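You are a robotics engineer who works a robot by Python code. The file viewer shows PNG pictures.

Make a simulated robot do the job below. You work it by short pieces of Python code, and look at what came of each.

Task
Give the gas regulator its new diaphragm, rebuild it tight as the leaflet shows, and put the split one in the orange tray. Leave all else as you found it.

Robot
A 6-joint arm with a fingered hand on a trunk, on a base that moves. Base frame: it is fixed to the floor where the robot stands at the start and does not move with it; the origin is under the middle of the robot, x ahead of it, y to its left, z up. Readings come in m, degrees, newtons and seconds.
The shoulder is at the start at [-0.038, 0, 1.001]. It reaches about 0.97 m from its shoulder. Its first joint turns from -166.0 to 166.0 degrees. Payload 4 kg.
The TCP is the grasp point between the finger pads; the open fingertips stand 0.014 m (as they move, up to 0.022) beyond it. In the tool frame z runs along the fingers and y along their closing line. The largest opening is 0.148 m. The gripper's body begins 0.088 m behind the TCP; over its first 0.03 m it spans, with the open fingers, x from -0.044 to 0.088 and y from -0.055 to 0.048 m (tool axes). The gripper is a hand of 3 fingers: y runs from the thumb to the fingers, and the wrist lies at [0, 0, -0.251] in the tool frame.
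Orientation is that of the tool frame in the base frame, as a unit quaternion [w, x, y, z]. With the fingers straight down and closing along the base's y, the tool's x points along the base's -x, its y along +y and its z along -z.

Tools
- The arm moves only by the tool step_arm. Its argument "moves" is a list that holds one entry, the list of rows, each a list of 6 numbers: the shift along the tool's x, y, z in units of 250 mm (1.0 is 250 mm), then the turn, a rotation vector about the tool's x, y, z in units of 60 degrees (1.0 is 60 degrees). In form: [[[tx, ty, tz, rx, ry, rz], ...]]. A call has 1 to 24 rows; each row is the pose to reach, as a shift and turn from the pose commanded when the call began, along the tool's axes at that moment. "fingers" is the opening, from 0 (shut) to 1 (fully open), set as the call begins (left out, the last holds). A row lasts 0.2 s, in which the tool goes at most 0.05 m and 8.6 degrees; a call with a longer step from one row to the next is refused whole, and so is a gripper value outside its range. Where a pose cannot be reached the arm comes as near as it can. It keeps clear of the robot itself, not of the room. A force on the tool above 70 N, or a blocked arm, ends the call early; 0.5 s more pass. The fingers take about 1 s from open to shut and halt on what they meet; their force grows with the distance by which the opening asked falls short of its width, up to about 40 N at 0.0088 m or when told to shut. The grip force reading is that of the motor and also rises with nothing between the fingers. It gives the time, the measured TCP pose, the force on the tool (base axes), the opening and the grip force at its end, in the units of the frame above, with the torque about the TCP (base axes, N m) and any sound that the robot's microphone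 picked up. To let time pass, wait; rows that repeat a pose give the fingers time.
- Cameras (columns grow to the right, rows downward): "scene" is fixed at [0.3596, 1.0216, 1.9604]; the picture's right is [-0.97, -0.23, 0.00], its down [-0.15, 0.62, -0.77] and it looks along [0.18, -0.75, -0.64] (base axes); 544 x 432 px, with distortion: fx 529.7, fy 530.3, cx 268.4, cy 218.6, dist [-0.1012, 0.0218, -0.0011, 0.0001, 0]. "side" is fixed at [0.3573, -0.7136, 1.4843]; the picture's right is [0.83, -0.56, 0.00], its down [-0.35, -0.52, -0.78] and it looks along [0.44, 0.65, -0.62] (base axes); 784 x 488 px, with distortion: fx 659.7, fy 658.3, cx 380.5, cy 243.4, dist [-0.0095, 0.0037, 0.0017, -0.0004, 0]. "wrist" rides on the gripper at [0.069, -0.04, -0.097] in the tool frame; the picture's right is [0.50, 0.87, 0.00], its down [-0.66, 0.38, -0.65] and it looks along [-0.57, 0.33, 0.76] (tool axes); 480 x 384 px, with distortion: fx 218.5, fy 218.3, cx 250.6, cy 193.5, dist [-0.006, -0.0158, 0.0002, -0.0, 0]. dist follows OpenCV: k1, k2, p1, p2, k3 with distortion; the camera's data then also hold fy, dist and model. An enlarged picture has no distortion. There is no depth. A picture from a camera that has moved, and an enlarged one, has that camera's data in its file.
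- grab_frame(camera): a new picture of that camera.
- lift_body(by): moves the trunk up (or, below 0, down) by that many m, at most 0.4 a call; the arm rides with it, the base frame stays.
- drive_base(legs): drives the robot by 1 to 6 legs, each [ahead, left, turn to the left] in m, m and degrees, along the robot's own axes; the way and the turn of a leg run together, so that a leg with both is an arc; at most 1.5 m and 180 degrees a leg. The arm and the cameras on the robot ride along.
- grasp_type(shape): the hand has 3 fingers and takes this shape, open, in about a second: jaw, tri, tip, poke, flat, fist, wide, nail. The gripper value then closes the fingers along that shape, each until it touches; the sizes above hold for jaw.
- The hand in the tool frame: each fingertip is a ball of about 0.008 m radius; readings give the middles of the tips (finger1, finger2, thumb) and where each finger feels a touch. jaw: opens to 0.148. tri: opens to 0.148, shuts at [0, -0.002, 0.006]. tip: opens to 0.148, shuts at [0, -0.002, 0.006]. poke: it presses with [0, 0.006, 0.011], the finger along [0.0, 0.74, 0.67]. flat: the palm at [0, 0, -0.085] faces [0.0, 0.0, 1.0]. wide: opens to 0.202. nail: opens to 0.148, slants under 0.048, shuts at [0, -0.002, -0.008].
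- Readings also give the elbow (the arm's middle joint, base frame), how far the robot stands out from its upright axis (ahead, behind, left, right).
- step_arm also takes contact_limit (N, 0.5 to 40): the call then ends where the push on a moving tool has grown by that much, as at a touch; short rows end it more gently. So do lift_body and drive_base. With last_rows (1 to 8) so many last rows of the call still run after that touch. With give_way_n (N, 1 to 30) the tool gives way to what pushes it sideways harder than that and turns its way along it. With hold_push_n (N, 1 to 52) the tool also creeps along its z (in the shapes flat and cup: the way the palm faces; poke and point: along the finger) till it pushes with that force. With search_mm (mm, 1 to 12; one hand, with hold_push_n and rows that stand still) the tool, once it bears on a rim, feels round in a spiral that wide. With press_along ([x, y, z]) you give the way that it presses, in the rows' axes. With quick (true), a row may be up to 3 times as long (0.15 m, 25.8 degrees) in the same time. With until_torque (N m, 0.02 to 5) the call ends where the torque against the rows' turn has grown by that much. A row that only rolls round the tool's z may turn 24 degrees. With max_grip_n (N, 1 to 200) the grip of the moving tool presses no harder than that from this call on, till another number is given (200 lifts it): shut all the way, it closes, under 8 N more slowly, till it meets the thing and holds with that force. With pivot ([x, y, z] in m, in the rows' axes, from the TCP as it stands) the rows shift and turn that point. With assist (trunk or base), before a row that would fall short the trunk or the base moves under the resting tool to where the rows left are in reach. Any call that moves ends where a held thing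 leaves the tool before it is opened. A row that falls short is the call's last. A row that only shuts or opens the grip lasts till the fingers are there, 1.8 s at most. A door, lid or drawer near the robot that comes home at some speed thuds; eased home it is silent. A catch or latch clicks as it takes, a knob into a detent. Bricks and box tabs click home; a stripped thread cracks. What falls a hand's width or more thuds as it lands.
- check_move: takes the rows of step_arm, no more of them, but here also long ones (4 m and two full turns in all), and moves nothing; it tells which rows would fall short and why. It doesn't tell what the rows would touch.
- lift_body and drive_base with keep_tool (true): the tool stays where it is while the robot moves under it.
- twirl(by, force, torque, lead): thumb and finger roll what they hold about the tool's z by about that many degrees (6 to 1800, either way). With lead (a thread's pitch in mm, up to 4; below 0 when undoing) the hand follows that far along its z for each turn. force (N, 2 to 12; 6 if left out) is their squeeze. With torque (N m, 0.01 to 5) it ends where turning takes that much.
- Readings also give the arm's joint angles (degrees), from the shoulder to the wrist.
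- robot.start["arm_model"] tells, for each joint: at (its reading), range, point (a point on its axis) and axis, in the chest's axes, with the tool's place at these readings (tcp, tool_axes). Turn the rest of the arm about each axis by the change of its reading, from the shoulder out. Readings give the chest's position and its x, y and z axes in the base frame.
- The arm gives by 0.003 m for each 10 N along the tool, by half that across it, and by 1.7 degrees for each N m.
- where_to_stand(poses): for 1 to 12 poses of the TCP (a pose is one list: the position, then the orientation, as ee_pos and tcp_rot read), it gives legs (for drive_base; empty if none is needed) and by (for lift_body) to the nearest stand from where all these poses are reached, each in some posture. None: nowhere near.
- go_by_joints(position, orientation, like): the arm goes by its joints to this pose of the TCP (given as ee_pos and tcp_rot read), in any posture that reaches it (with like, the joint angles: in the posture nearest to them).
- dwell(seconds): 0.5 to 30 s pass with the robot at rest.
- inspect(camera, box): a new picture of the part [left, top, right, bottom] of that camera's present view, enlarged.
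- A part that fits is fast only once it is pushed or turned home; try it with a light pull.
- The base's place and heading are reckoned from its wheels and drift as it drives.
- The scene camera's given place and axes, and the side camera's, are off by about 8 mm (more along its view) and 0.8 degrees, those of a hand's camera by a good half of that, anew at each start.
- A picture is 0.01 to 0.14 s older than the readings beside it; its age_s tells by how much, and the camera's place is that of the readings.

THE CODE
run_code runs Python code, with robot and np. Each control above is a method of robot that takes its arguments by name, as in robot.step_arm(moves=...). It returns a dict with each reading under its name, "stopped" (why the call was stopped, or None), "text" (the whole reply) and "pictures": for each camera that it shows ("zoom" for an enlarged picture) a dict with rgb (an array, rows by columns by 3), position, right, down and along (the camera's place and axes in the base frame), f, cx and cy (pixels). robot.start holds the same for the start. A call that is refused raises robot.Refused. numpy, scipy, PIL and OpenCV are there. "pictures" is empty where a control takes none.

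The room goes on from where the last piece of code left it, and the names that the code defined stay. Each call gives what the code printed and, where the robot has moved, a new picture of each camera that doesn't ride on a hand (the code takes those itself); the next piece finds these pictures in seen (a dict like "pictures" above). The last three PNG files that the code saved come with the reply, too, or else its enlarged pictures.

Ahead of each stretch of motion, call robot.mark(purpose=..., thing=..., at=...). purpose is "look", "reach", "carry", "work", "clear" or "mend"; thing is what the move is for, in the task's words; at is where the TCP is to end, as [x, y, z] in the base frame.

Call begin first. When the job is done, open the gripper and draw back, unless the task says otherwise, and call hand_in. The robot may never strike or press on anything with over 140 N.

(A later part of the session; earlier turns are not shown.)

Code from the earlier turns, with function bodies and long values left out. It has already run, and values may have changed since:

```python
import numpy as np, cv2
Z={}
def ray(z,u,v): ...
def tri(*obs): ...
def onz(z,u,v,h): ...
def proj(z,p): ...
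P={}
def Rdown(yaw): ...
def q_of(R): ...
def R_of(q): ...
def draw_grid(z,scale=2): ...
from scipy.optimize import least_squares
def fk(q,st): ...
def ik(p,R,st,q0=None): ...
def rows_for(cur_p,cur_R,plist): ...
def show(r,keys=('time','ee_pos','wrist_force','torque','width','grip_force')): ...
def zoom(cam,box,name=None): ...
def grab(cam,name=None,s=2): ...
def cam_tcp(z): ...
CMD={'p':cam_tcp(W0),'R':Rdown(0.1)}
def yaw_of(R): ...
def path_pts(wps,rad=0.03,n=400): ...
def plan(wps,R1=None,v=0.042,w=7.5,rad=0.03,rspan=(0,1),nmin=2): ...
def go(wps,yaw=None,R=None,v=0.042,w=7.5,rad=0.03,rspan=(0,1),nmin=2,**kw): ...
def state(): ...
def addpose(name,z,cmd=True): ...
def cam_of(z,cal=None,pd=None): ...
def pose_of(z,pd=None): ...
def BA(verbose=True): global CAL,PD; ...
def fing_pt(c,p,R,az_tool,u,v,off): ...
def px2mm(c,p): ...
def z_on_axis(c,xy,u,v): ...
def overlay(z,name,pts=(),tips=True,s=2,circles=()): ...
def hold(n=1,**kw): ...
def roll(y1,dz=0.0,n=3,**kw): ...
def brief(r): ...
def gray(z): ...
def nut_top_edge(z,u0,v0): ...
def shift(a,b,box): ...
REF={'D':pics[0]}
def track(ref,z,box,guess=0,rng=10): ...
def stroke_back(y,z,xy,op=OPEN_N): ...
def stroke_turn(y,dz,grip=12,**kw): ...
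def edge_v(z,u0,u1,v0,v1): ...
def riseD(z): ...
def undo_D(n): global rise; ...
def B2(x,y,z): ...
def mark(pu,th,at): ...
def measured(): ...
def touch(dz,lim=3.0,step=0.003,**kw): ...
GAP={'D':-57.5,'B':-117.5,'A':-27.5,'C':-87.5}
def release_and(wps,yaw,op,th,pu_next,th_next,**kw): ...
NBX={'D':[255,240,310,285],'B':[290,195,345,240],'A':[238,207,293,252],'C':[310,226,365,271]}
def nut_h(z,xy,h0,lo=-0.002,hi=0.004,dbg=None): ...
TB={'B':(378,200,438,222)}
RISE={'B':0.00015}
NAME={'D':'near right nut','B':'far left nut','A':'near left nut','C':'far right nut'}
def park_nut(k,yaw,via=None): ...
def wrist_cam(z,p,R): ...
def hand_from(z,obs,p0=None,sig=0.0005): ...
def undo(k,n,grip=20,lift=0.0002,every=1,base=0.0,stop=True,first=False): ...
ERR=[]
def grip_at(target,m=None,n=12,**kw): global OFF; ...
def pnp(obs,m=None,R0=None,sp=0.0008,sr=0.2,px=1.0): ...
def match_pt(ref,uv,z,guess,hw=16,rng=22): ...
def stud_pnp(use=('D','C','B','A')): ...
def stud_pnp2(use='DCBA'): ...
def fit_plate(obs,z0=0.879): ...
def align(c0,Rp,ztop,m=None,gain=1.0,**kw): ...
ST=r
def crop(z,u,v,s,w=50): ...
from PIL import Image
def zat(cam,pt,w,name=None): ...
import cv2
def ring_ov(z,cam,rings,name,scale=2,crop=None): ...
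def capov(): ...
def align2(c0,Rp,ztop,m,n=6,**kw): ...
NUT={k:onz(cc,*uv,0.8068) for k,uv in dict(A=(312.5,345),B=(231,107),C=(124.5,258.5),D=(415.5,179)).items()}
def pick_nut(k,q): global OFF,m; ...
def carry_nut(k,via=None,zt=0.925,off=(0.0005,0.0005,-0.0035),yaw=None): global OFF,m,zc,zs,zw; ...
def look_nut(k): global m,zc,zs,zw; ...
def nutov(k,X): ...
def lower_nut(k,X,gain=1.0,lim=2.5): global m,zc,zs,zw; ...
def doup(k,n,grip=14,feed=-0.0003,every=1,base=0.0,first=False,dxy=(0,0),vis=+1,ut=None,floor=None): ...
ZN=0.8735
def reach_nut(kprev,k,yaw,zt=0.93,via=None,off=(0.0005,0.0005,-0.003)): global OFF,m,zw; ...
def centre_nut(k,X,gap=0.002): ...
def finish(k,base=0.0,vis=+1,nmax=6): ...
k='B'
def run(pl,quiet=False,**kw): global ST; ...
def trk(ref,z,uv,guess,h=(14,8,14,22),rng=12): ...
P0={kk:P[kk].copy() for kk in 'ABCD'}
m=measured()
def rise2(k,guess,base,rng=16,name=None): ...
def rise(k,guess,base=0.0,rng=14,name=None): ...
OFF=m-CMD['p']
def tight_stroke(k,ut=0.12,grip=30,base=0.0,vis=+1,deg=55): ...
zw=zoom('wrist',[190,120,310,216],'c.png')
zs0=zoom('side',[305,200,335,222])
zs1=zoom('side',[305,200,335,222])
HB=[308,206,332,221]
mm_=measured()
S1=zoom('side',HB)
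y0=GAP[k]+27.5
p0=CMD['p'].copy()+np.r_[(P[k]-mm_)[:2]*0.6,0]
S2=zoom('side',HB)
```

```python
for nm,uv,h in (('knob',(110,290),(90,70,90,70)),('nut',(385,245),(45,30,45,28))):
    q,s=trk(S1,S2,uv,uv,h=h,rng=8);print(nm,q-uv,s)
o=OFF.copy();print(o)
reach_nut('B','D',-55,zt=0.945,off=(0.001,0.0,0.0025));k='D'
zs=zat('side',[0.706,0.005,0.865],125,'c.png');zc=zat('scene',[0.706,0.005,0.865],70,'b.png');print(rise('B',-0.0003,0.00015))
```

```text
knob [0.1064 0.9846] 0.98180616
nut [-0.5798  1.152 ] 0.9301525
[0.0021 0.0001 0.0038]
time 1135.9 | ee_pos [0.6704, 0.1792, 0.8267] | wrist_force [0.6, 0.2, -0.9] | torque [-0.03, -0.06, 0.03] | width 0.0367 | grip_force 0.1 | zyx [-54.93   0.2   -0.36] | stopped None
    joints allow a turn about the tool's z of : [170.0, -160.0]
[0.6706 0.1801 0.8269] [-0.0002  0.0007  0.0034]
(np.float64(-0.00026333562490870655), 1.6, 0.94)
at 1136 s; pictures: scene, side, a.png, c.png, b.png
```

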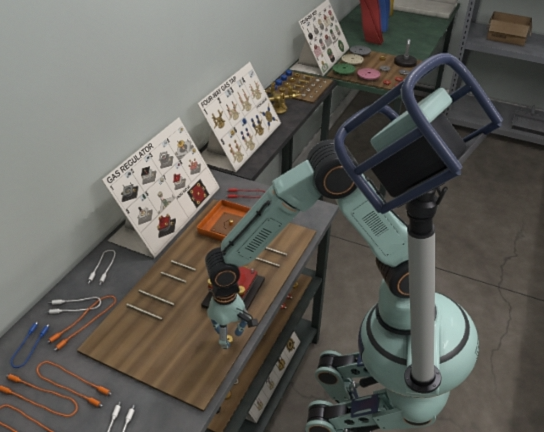

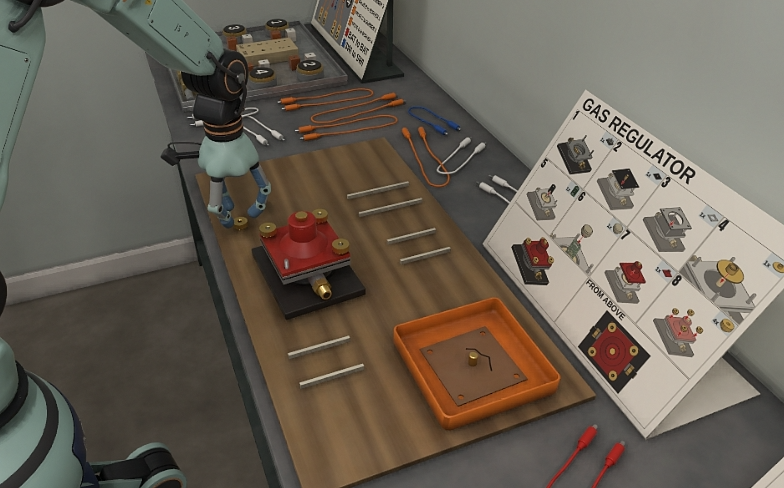

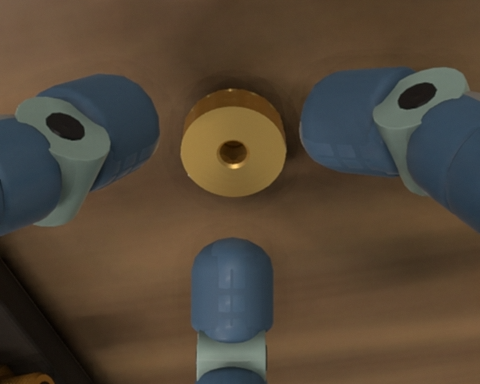

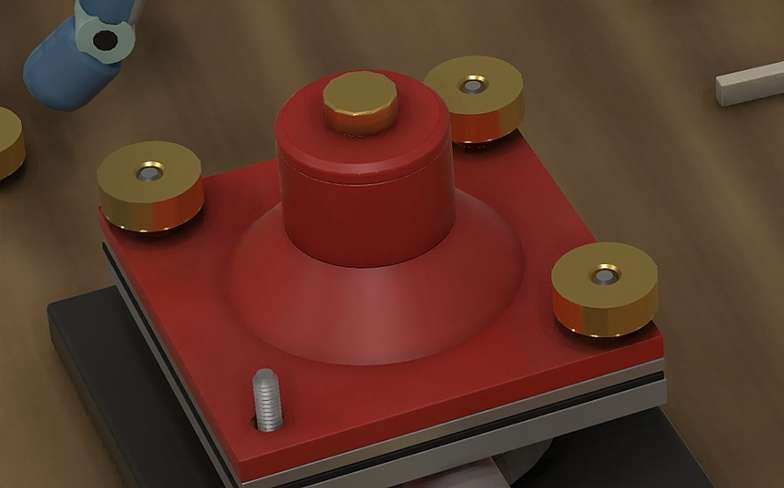

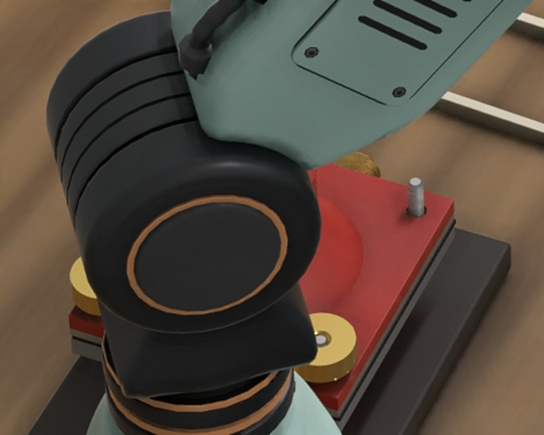

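```python
zs2=zat('side',[0.70,0.005,0.865],125);zc2=zat('scene',[0.70,0.005,0.865],70)
c2=cam_of(zs2);uv,s=trk(Z['cov_s'],zs2,proj(c2,P0['D']),proj(c2,P['D']));a=onz(c2,*uv,P0['D'][2]);print(a,s)
c2=cam_of(zc2);uv,s=trk(Z['cov_c'],zc2,proj(c2,P0['D']),proj(c2,P['D']),h=(10,6,10,16));b=onz(c2,*uv,P0['D'][2]);print(b,s,P['D'])
P['D']=(a+b)/2
wc=wrist_cam(zw,m,CMD['R']);q=onz(wc,233,154,0.8066);print(q,NUT[k])
pick_nut(k,q)
zw=zoom('wrist',[175,105,325,245],'d.png')
assert ST['grip_force']>5 and all(t is not None for t in ST['touch'])
carry_nut(k,zt=0.938,off=(0.0005,0.0,0.003))
```

```text
[ 0.6579 -0.0306  0.8713] 0.96534187
[ 0.658  -0.0308  0.8713] 0.96591187 [ 0.6579 -0.0306  0.8713]
[0.6726 0.1798 0.8066] [0.6718 0.1794 0.8068]
[0.6733 0.1789 0.8076] [ 0.0009 -0.      0.0028] [-0.7, 0.2, -0.8]
time 1137.7 | ee_pos [0.6736, 0.1794, 0.8098] | wrist_force [0.4, 0.2, 0.2] | torque [-0.04, 0.0, 0.01] | width 0.023 | grip_force 7.1 | zyx [-55.03   0.04  -0.41] | stopped None
    mean force : [0.06, 0.1, 0.34]
    touch : [[0.0119, 0.0062, 0.0063], [-0.0105, 0.0055, 0.0061], [-0.0003, -0.0145, 0.0062]]
    joints allow a turn about the tool's z of : [180.0, -160.0]
[0.6735 0.1794 0.8095]
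time 1141.2 | ee_pos [0.661, -0.0305, 0.8966] | wrist_force [1.0, 0.3, -0.4] | torque [0.01, 0.0, 0.0] | width 0.0229 | grip_force 7.5 | zyx [-26.02   0.06  -0.25] | stopped None
    touch : [[0.0115, 0.0056, 0.0044], [-0.0104, 0.0071, 0.0057], [0.0004, -0.013, 0.0052]]
    joints allow a turn about the tool's z of : [240.0, -100.0]
[ 0.6605 -0.0308  0.8956] [ 0.003  -0.0001  0.0051]
at 1141 s; pictures: scene, side, a.png, b.png, c.png
```

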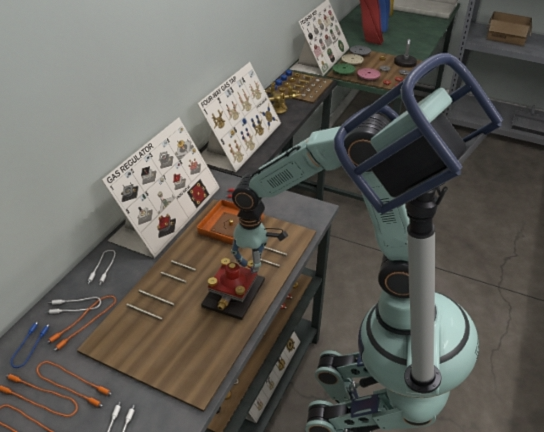

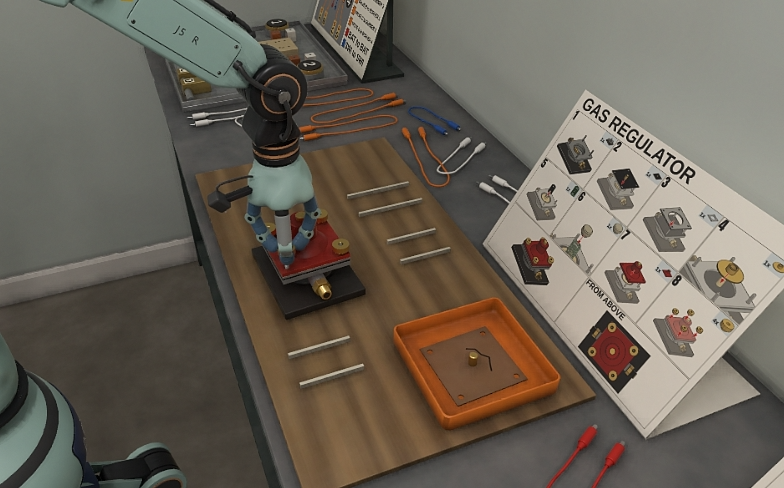

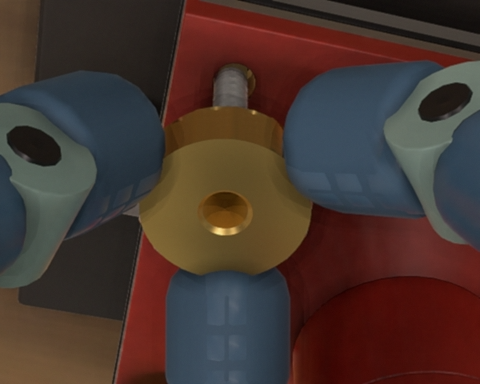

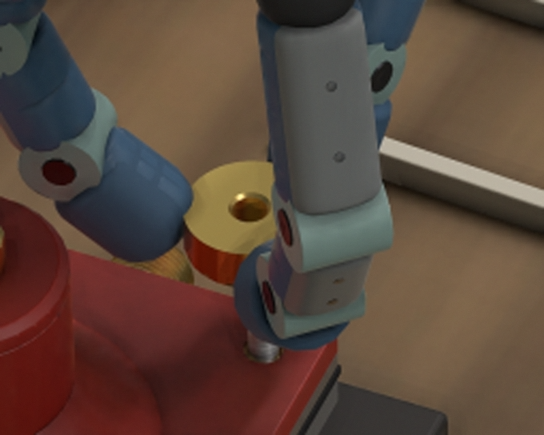

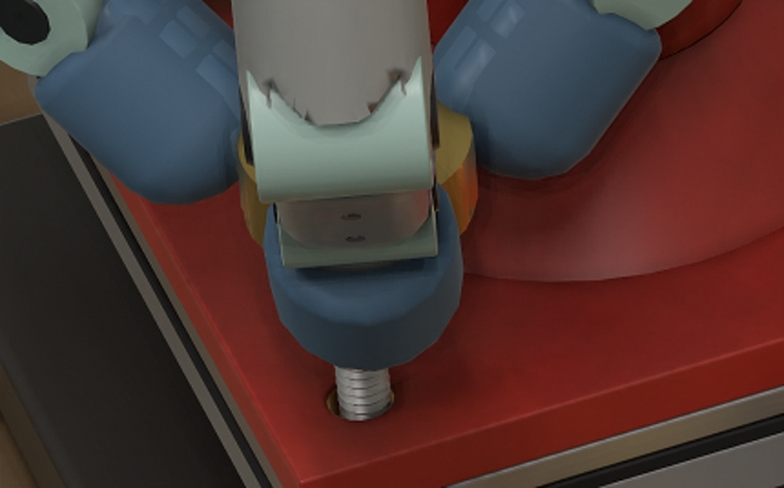

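```python
def locate(us,uvc,uvw):
    cs,cc=cam_of(zs),cam_of(zc);wc=wrist_cam(zw,m,CMD['R'])
    f=lambda x:np.r_[(proj(cs,x)[0]-us)/1.5,(proj(cc,x)-uvc)/1.0,(proj(wc,x)-uvw)/5.0]
    s=least_squares(f,m-[0,0,0.002],x_scale=0.001);print('res',s.fun.round(1),'nut-stud',((s.x-P[k])*1000).round(2),'tcp-nut',((m-s.x)*1000).round(2));return s.x
X=locate(355,(249,207),(226,213));nutov(k,X)
```

```text
res [ 0.   0.1  0.1 -0.1  0.5] nut-stud [ 1.92  0.16 22.19] tcp-nut [ 0.6  -0.23  2.12]
at 1141 s; pictures: a.png, b.png
```

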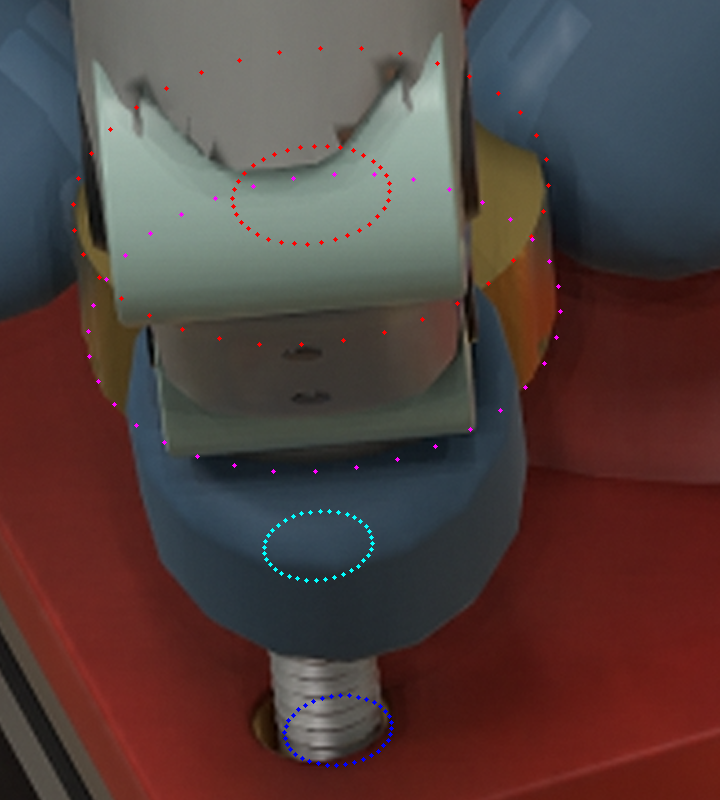

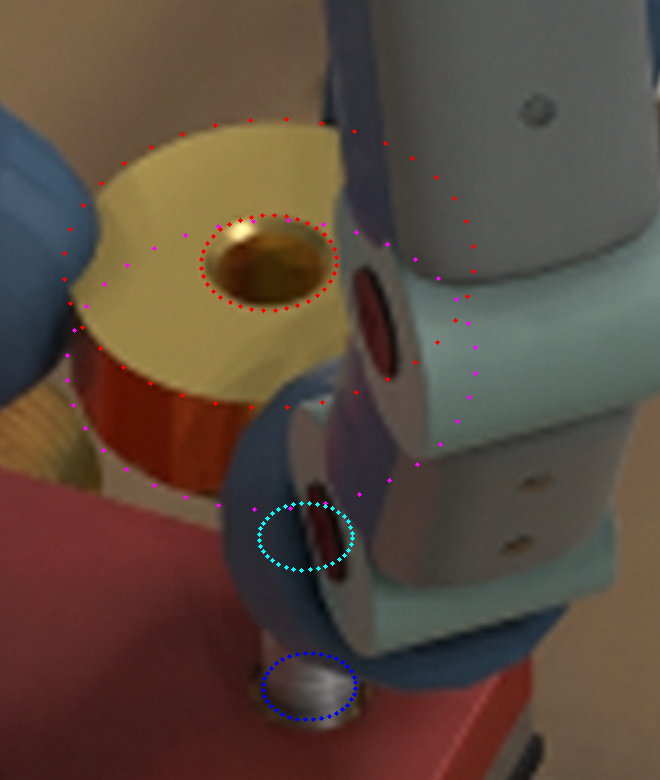

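```python
D_=m-X
centre_nut(k,X-[0.0005,0,0],gap=0.002);print((m-D_-P[k])*1000)
```

```text
t 1142.1 z 0.8899 F [1.1, -0.2, 0.0] Tz -0.02 w 0.0226 g 7.1  
[ 0.6581 -0.0307  0.8901] [0.0021 0.0001 0.0039]
[-0.4217  0.2065 16.7496]
at 1142 s; pictures: scene, side, a.png, b.png, c.png
```

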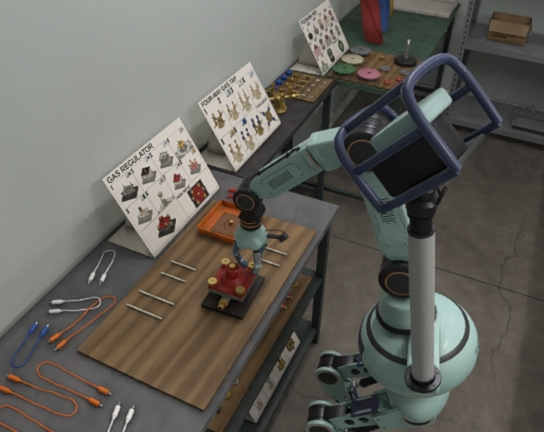

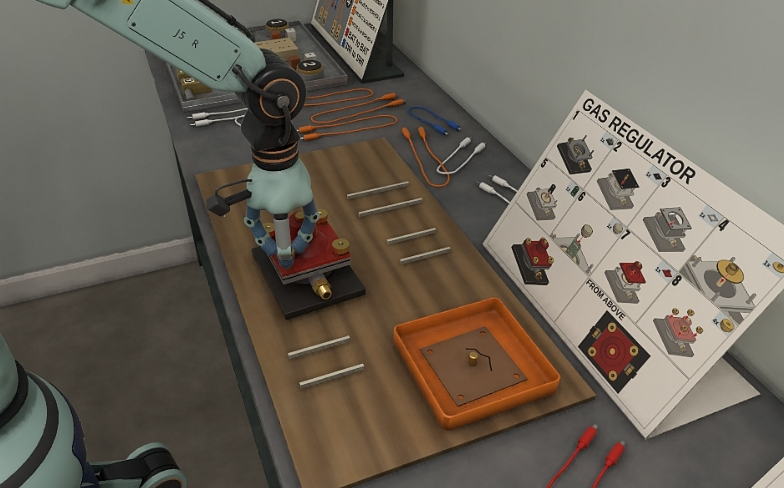

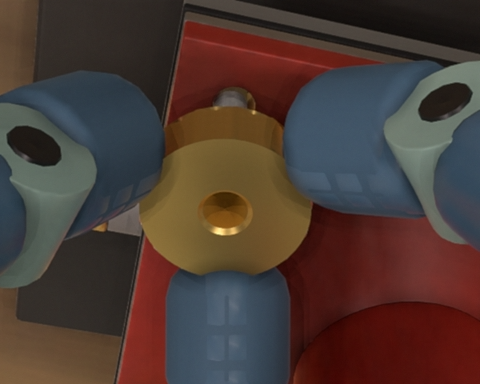

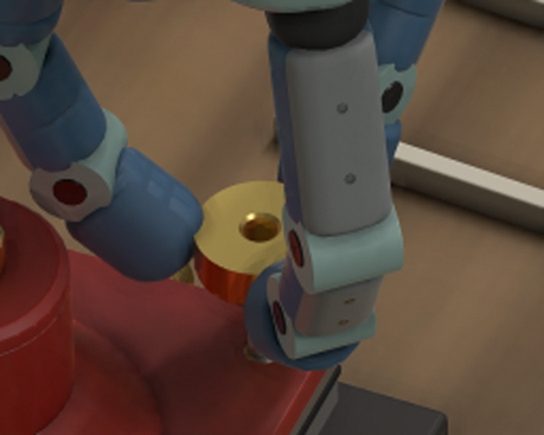

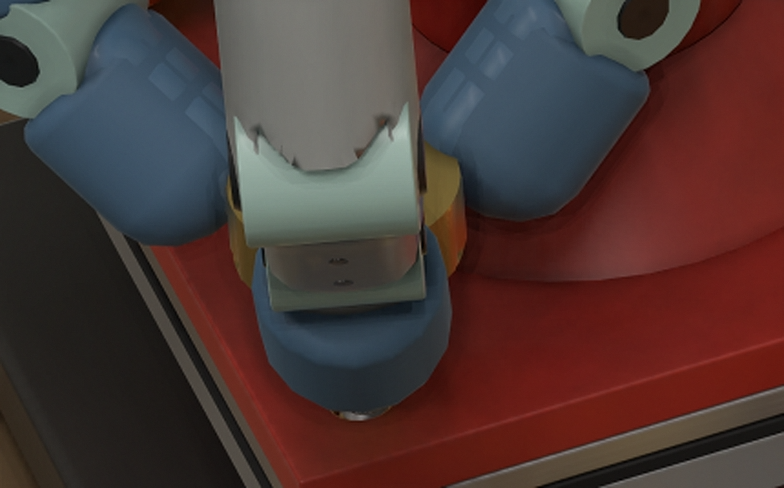

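```python
X=locate(344,(260,228),(226,213))
r=lower_nut(k,X-[0.0002,0,0],gain=0.7,lim=4)
print(ST['wrist_force'])
```

```text
res [-0.   0.1  0.2 -0.5  0.9] nut-stud [-0.08 -0.07 16.81] tcp-nut [0.26 0.05 2.05]
time 1143.7 | ee_pos [0.6599, -0.0304, 0.8778] | wrist_force [-1.7, -0.4, 0.3] | torque [0.04, 0.01, 0.01] | width 0.0225 | grip_force 7.9 | zyx [-25.77   0.17  -0.27] | stopped None
    touch : [[0.0122, 0.0057, 0.0064], [-0.0103, 0.0059, 0.006], [0.0001, -0.0141, 0.0047]]
    joints allow a turn about the tool's z of : [240.0, -100.0]
[ 0.6593 -0.0307  0.8785] [0.0031 0.0001 0.0059]
lowered [-1.1785 -0.0563 11.6327] nut top 0.8764658530148064
[-1.7, -0.4, 0.3]
at 1144 s; pictures: scene, side, a.png, b.png, c.png
```

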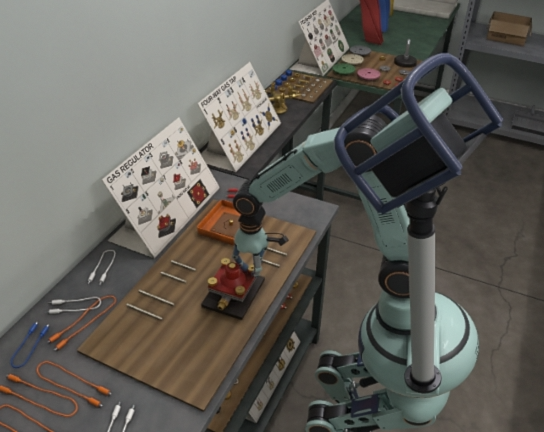

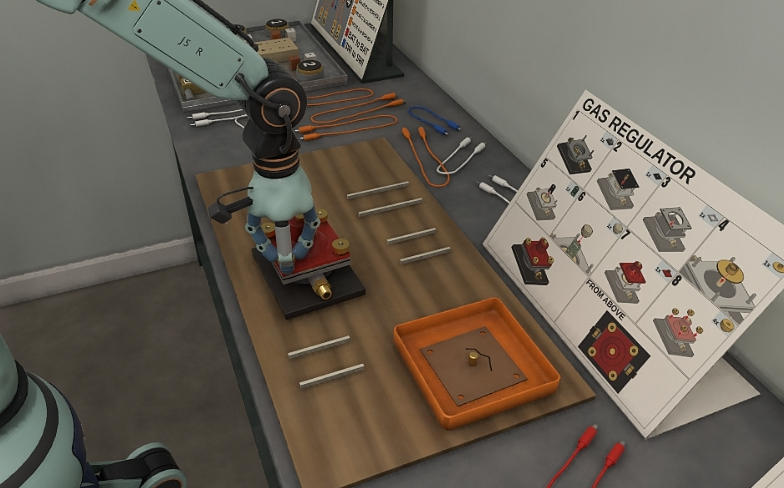

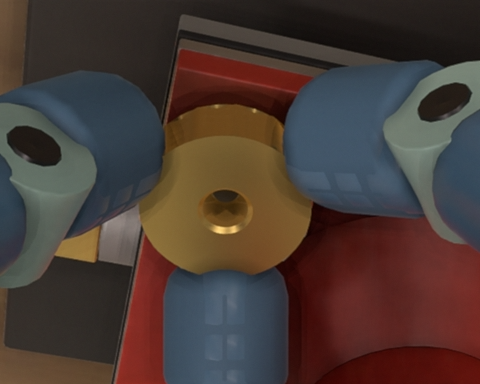

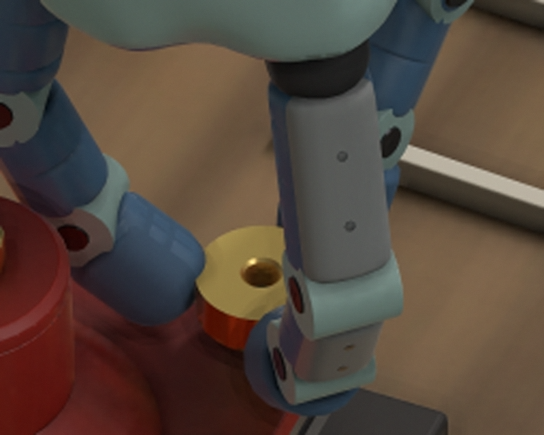

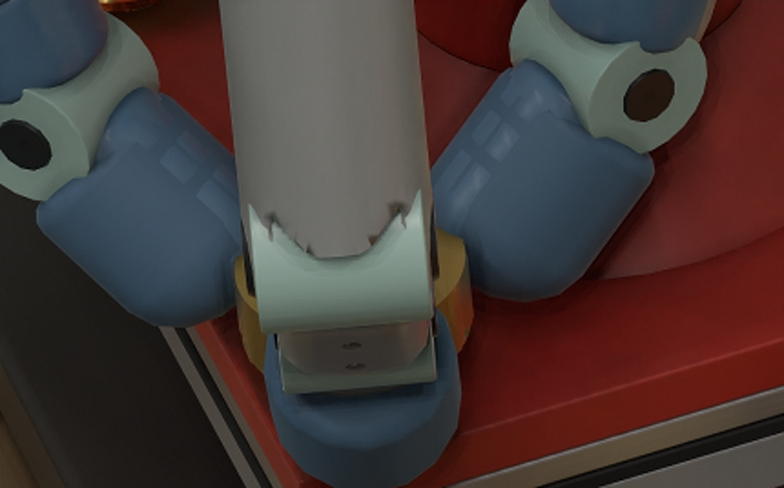

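```python
TB['D']=(335,195,410,214)
RISE[k]=0.0049;ERR.clear();OFF=m-CMD['p'];OFF[:2]=[0.0026,0.0001];OFF[2]=0.005;print(OFF)
mark('work',NAME[k]+' (thumb nut): screw it down',np.r_[P[k][:2],ZN])
st=doup(k,1,first=True,dxy=(-0.0008,0.0),base=0.0001,vis=-1)
print(rise2(k,0.0047,0.0001,name='a.png'));Image.fromarray(REF['D']['rgb']).save('b.png')
```

```text
[0.0026 0.0001 0.005 ]
t 1145.0 z 0.8768 F [0.0, 2.9, 2.4] Tz 0.04 w 0.0231 g 13.5  
(np.float64(0.004654298541402356), -2.1, 0.97)
at 1145 s; pictures: scene, side, a.png, b.png
```

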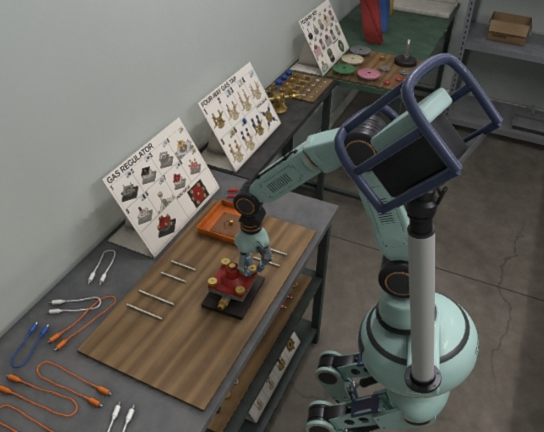

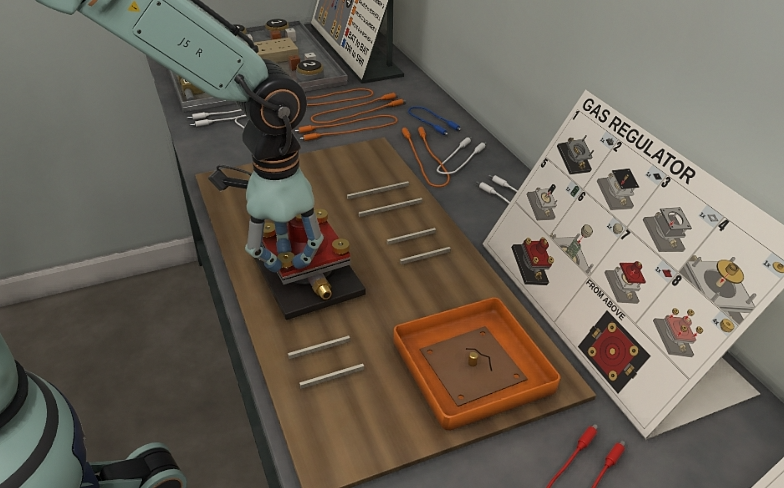

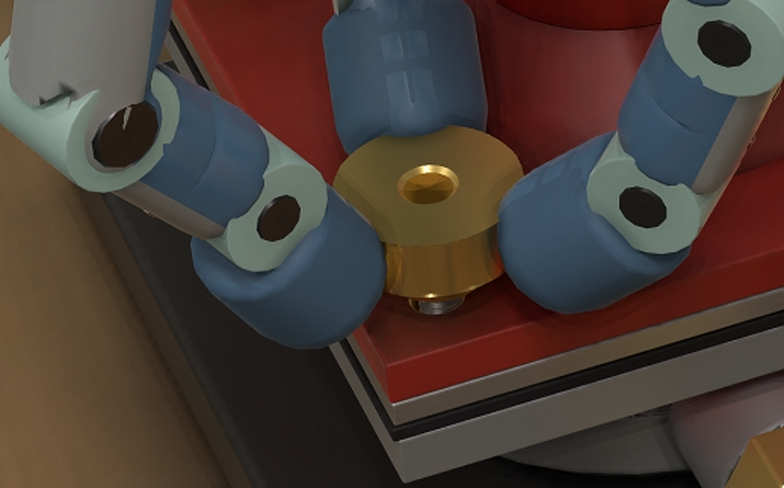

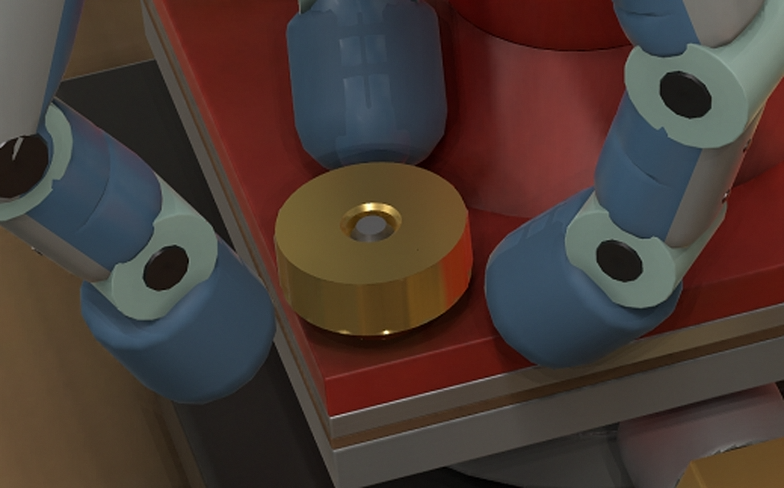

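```python
RISE[k]=0.00465
st=doup(k,3,grip=16,base=0.0001,vis=-1)
if not st and RISE[k]<0.0044: st=doup(k,32,grip=16,feed=-0.00015,every=2,floor=0.0,base=0.0001,vis=-1)
print(RISE[k])
print(rise(k,RISE[k],0.0001,name='a.png'))
```

```text
rise 4.53 (pred 4.51) (-1.9, 0.96) [2.6 0.1 5. ] | t 1148.4 z 0.8775 F [-1.6, -0.6, -3.3] Tz 0.04 w 0.0230 g 16.2  
rise 4.46 (pred 4.40) (-2.0, 0.95) [2.6 0.1 5. ] | t 1151.6 z 0.8766 F [-1.2, 1.6, -1.1] Tz 0.02 w 0.0219 g 11.5  
rise 4.38 (pred 4.32) (-1.9, 0.96) [2.6 0.1 5. ] | t 1154.3 z 0.8772 F [-0.4, -0.1, 0.4] Tz 0.04 w 0.0229 g 10.8  
rise 4.18 (pred 4.11) (-1.8, 0.96) [ 2.5 -0.1  4.6] | t 1159.7 z 0.8773 F [-1.0, 1.4, -0.1] Tz 0.04 w 0.0208 g 11.6  
rise 3.85 (pred 3.91) (-1.8, 0.97) [ 2.5 -0.1  4.6] | t 1165.6 z 0.8776 F [-0.6, -0.7, -0.3] Tz 0.03 w 0.0224 g 11.0  
rise 3.54 (pred 3.58) (-1.6, 0.96) [ 2.6 -0.1  4.5] | t 1172.2 z 0.8791 F [-0.6, 2.8, 0.4] Tz 0.03 w 0.0219 g 12.5  
rise 3.23 (pred 3.27) (-1.9, 0.96) [ 2.6 -0.1  4.5] | t 1177.6 z 0.8780 F [-1.2, -0.1, -0.3] Tz 0.01 w 0.0214 g 16.2  
rise 2.96 (pred 2.96) (-1.7, 0.97) [ 2.7 -0.2  4.9] | t 1183.8 z 0.8765 F [0.5, 1.6, 0.7] Tz 0.03 w 0.0221 g 11.3  
rise 2.67 (pred 2.69) (-1.4, 0.95) [ 2.7 -0.2  4.9] | t 1189.3 z 0.8767 F [-0.9, 3.2, -0.2] Tz 0.01 w 0.0212 g 15.9  
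rise 2.41 (pred 2.40) (-1.7, 0.97) [ 2.8 -0.4  5. ] | t 1194.8 z 0.8755 F [1.4, 2.2, -0.4] Tz 0.03 w 0.0228 g 15.6  
rise 2.16 (pred 2.14) (-1.8, 0.95) [ 2.8 -0.4  5. ] | t 1200.3 z 0.8758 F [-1.4, 1.3, 0.5] Tz 0.03 w 0.0214 g 16.0  
rise 1.86 (pred 1.89) (-1.5, 0.97) [ 2.5 -0.2  5.2] | t 1206.7 z 0.8754 F [-1.1, 2.0, -0.3] Tz 0.04 w 0.0220 g 16.2  
rise 1.54 (pred 1.59) (-1.4, 0.98) [ 2.5 -0.2  5.2] | t 1213.3 z 0.8762 F [1.2, 2.2, -0.6] Tz 0.00 w 0.0214 g 13.8  
rise 1.30 (pred 1.27) (-1.7, 0.96) [ 2.5 -0.3  5.7] | t 1218.8 z 0.8754 F [0.0, -0.8, 0.1] Tz 0.00 w 0.0222 g 11.5  
rise 1.00 (pred 1.03) (-1.5, 0.99) [ 2.5 -0.3  5.7] | t 1224.1 z 0.8748 F [-0.3, 0.6, -0.5] Tz 0.05 w 0.0227 g 16.0  
rise 0.77 (pred 0.73) (-1.5, 0.96) [ 2.6 -0.4  6.1] | t 1229.3 z 0.8749 F [-1.0, 2.4, 1.0] Tz 0.01 w 0.0208 g 10.8  
rise 0.50 (pred 0.50) (-1.3, 0.98) [ 2.6 -0.4  6.1] | t 1234.9 z 0.8743 F [-1.3, 0.8, -0.5] Tz 0.03 w 0.0199 g 11.1  
rise 0.19 (pred 0.23) (-1.3, 0.97) [ 2.6 -0.6  6. ] | t 1240.5 z 0.8750 F [-2.0, -0.3, 0.1] Tz 0.04 w 0.0215 g 11.2  
rise -0.07 (pred -0.08) (-1.4, 0.98) [ 2.6 -0.6  6. ] | t 1246.0 z 0.8738 F [-0.7, -1.0, 1.5] Tz 0.03 w 0.0223 g 15.8  
-7.293345112280567e-05
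(np.float64(-7.294667097836682e-05), -1.4, 0.98)
at 1246 s; pictures: scene, side, a.png
```

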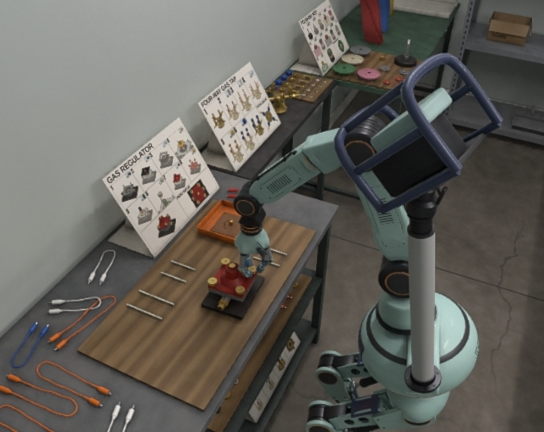

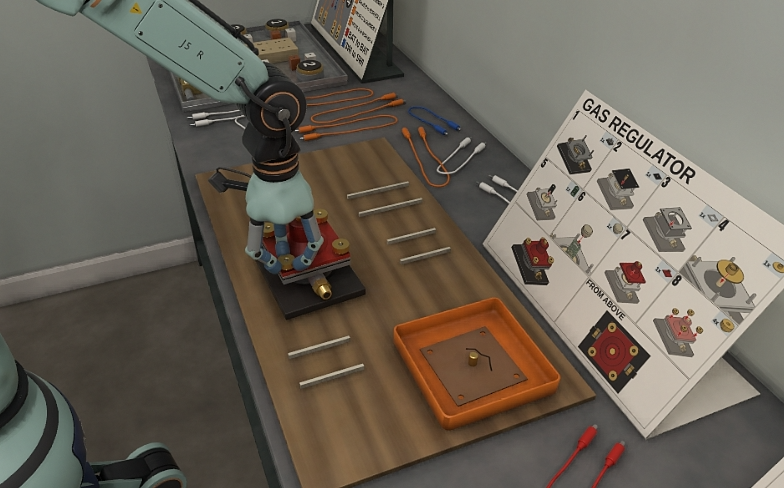

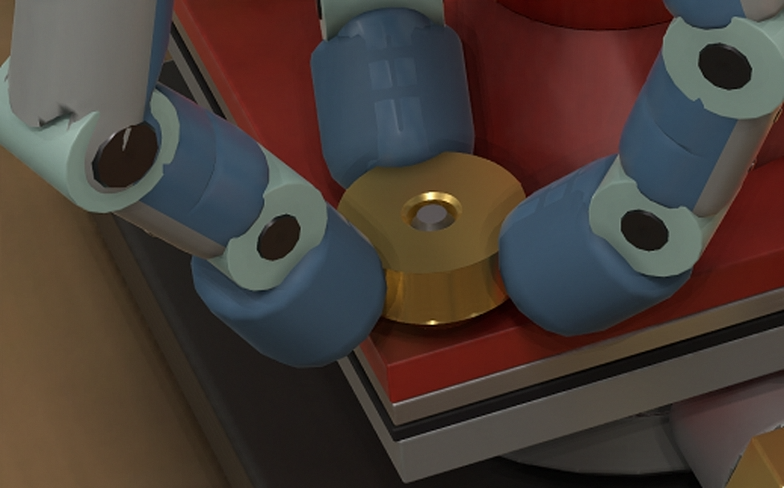

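```python
SS=[zoom('side',[275,252,299,267])]
for i in range(2):
    try: r=tight_stroke(k,base=0.0001,grip=32,ut=0.15,vis=-1,deg=55 if i==0 else 42)
    except RuntimeError as ex: print(ex);break
    SS.append(zoom('side',[275,252,299,267]))
    if r['stopped'] or r['torque'][2]>0.1 or np.hypot(*r['wrist_force'][:2])>4.5: break
Image.fromarray(np.vstack([s['rgb'][100:400] for s in SS])).save('c.png')
```

```text
hand off the stud [ 0.1 -0.3  3.1]
rise -0.24 (-1.4, 0.97) turned 55.1 | t 1249.5 z 0.8729 F [-2.2, 2.6, -0.6] Tz 0.02 w 0.0214 g 32.2   None [[0.0161, 0.008, 0.0051], [-0.016, 0.0088, 0.0051], [-0.0005, -0.0165, 0.0051]]
  hand off the stud [-0.3 -0.3  3.5]
rise -0.34 (-1.2, 0.96) turned 41.6 | t 1254.2 z 0.8731 F [-2.5, 1.8, -0.4] Tz 0.04 w 0.0196 g 31.8   None [[0.0167, 0.0085, 0.0056], [-0.0153, 0.0105, 0.005], [-0.0002, -0.0168, 0.006]]
at 1254 s; pictures: scene, side, a.png, c.png
```

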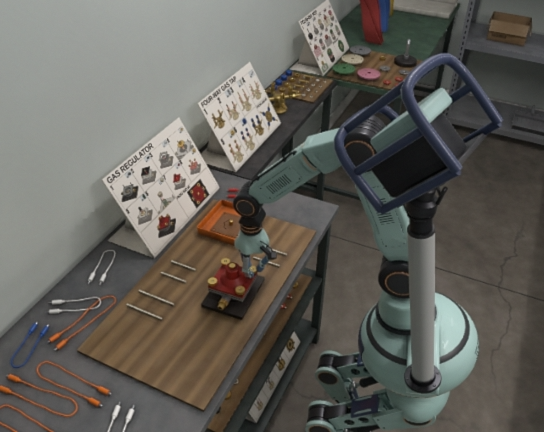

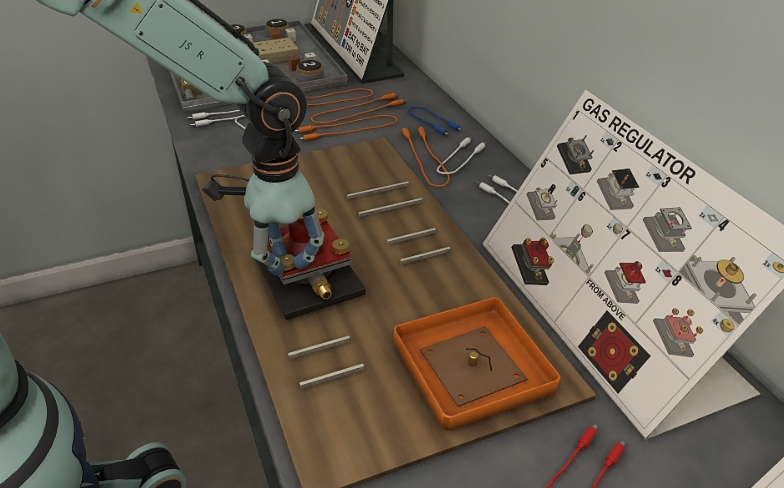

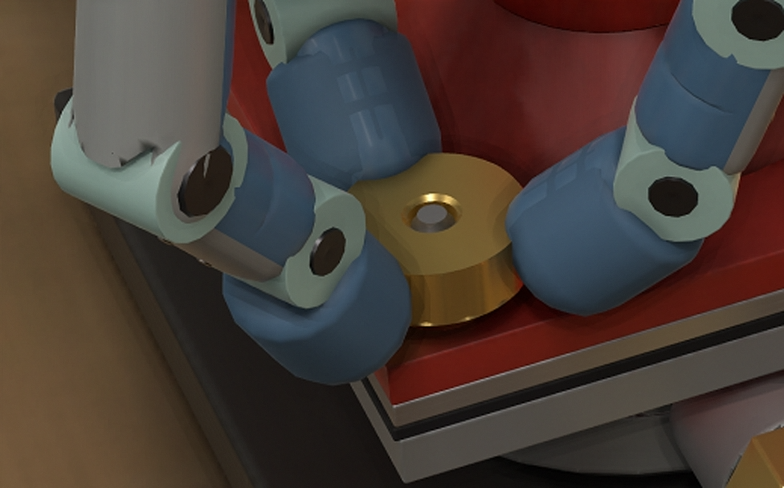

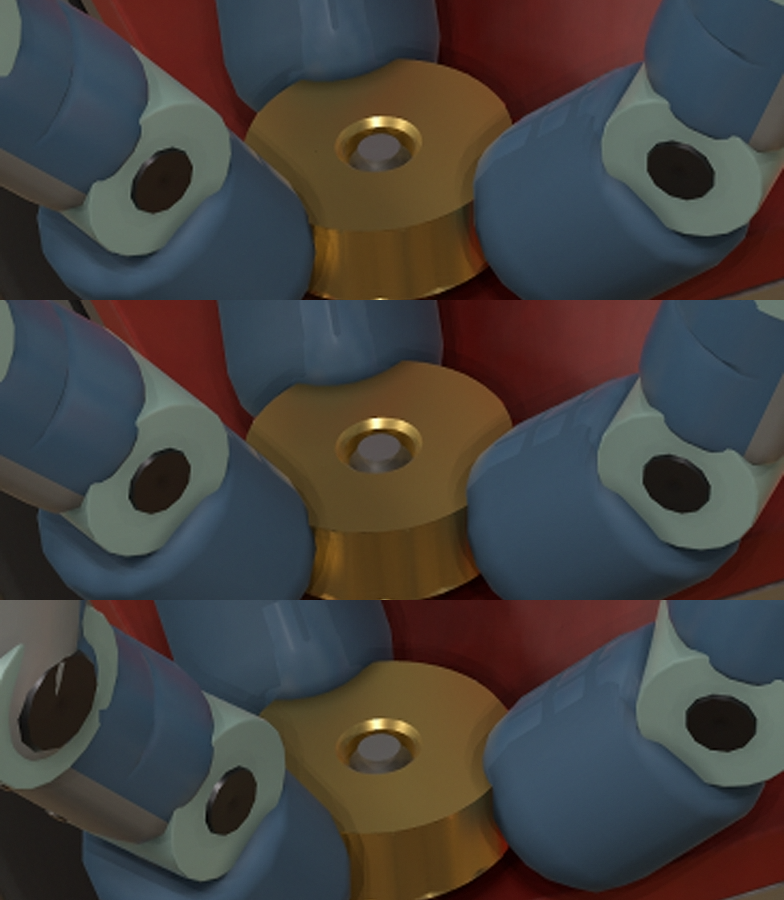

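```python
try: r=tight_stroke(k,base=0.0001,grip=35,ut=0.15,vis=-1,deg=45)
except RuntimeError as ex: print(ex)
SS.append(zoom('side',[275,252,299,267]))
Image.fromarray(np.vstack([s['rgb'][100:450] for s in SS[-2:]])).save('c.png')
```

```text
hand off the stud [-0.1  0.3  3.8]
time 1258.4 | ee_pos [0.6563, -0.0321, 0.8737] | wrist_force [-0.8, 0.5, 0.9] | torque [0.0, 0.03, 0.17] | width 0.0208 | grip_force 34.9 | zyx [-70.05   0.02  -0.57] | stopped stopped in row 8: the torque grew by the amount asked; the commanded pose is now the measured one
    touch : [[0.0135, 0.006, 0.0053], [-0.0104, 0.0081, 0.0043], [0.0006, -0.0113, 0.0045]]
    joints allow a turn about the tool's z of : [190.0, -140.0]
    stopped in row 8 : the torque grew by the amount asked; the commanded pose is now the measured one
stopped: stopped in row 8: the torque grew by the amount asked; the commanded pose is now the measured one
at 1258 s; pictures: scene, side, c.png
```

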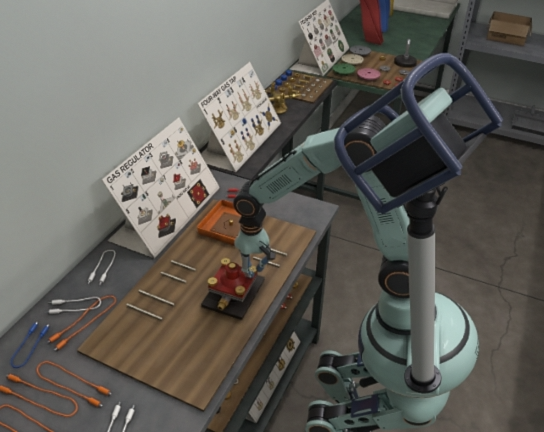

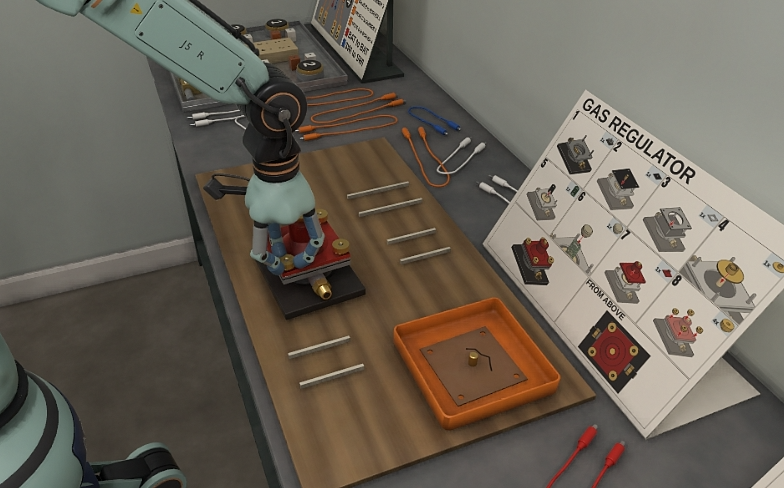

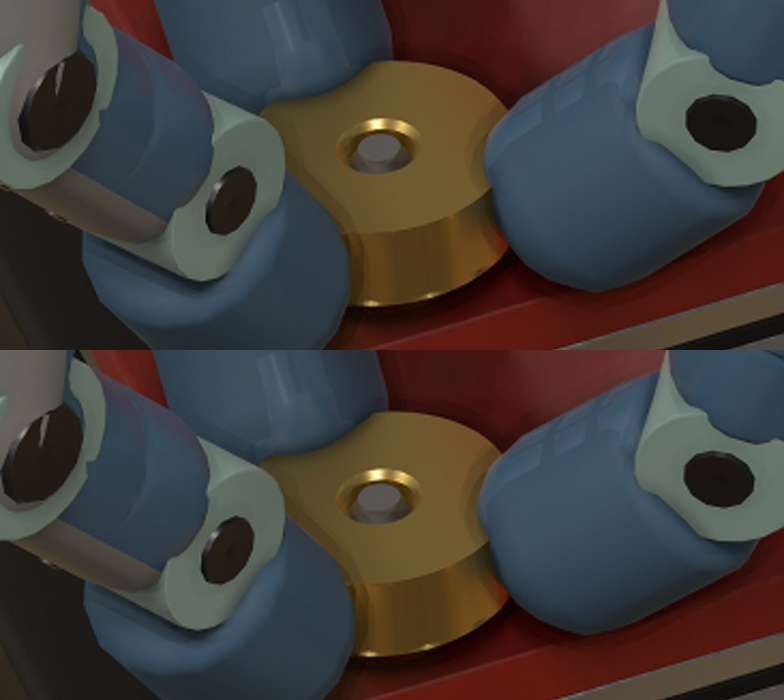

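```python
print(rise(k,-0.0004,0.0001))
p=CMD['p'].copy();R0=CMD['R']
end=np.array([0.60,-0.02,1.02])
mark('clear','gas regulator',end)
r=run([(p+[0,0,0.0003],R0),(p+[0,0,0.001],R0),(p+[0,0,0.004],R0)],fingers=0.245,quiet=True)
pl=plan([[p[0],p[1],0.97],end],Rdown(-55),0.042,7.5,0.03,(0.4,1.0),2)
n0=next(i for i,(q,_) in enumerate(pl) if q[2]>0.935)+1
run(pl[:n0],quiet=True)
r=run(pl[n0:],fingers=1.0)
zs=zat('side',[0.706,0.005,0.855],140,'a.png');zc=zat('scene',[0.706,0.005,0.855],75,'b.png')
for kk,b in (('A',0),('B',0.00015),('C',0),('D',0.0001)):
    try: print(kk,rise2(kk,-0.0002,b))
    except Exception as ex: print(kk,ex)
```

```text
(np.float64(-0.000398690908176744), -1.3, 0.96)
time 1262.8 | ee_pos [0.5997, -0.0195, 1.018] | wrist_force [-0.1, -0.1, 0.0] | torque [0.04, 0.0, 0.02] | width 0.1467 | grip_force 0.1 | zyx [-55.28   0.05  -0.15] | stopped None
    joints allow a turn about the tool's z of : [210.0, -130.0]
A (np.float64(0.00012882990793237813), 0.7, 0.97)
B (np.float64(-0.00026552056488153965), 2.2, 0.94)
C (np.float64(0.00026255435407322573), 2.7, 0.94)
D (np.float64(-0.00020808644904317337), -1.2, 0.96)
at 1263 s; pictures: scene, side, a.png, b.png
```

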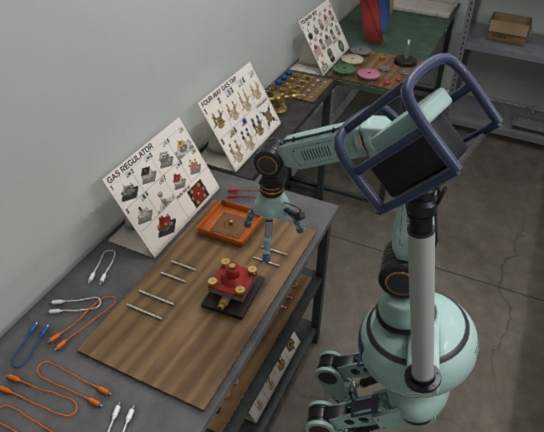

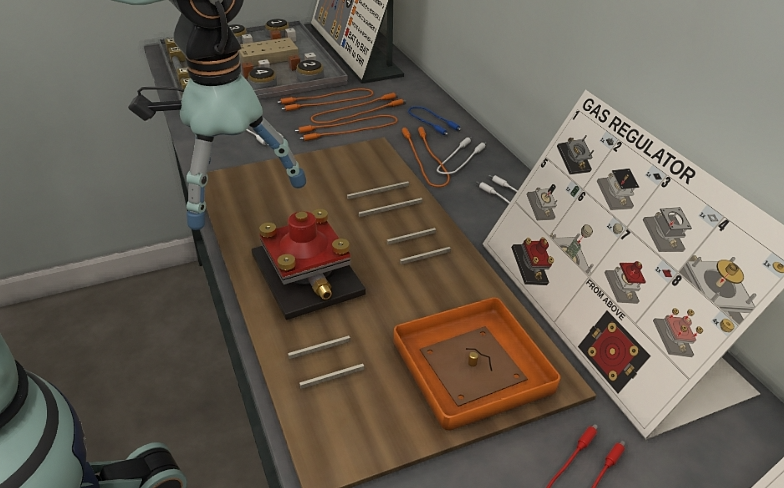

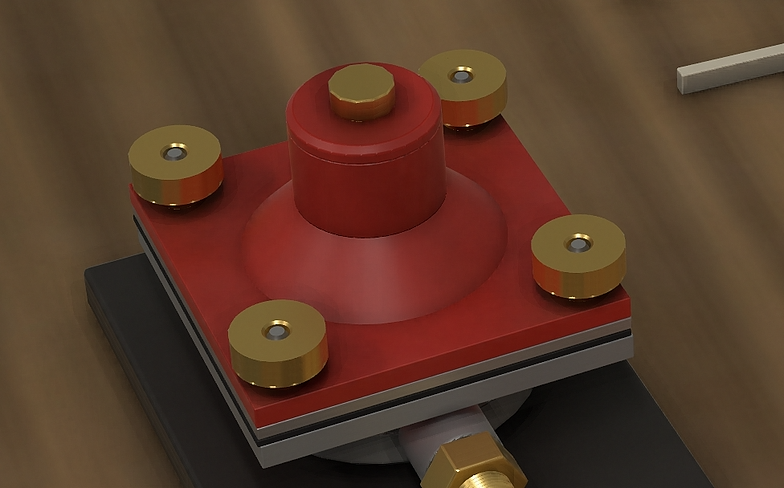

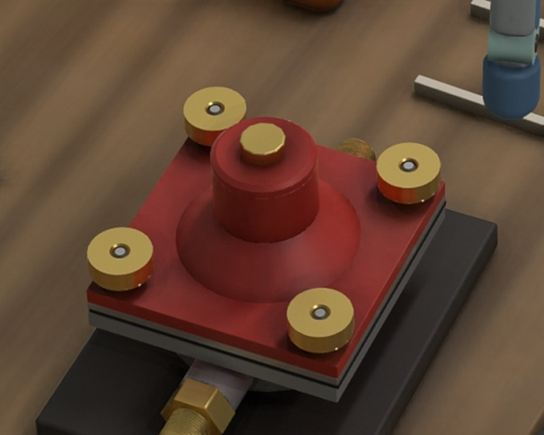

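```python
from scipy.ndimage import map_coordinates as mc
def gap_est(z,xy,tag):
    c=cam_of(z);im=z['rgb'].astype(np.float32);u0=proj(c,np.r_[xy[:2],0.8712])
    # stud tip: grey (unsaturated) flat disc
    sat=(im[...,0]-im[...,2]);L=im.mean(2);Y,Xx=np.mgrid[:im.shape[0],:im.shape[1]]
    s=1/px2mm(c,np.r_[xy[:2],0.8712])
    return c,im,u0,s
tiles=[];NOW={}
for kk in 'ABCD':
    z=zoom('side',NBX[kk]);NOW[kk]=z;row=[]
    for zz,xy in ((REF[kk],P0[kk]),(z,P[kk])):
        c=cam_of(zz);u=proj(c,xy);M=np.array([[5,0,196-5*u[0]],[0,5,122-5*u[1]]],np.float32)
        row.append(cv2.warpAffine(zz['rgb'],M,(392,244),flags=cv2.INTER_CUBIC))
    tiles.append(np.hstack(row))
Image.fromarray(np.vstack(tiles)).save('a.png')
```

```text
at 1263 s; pictures: a.png
```

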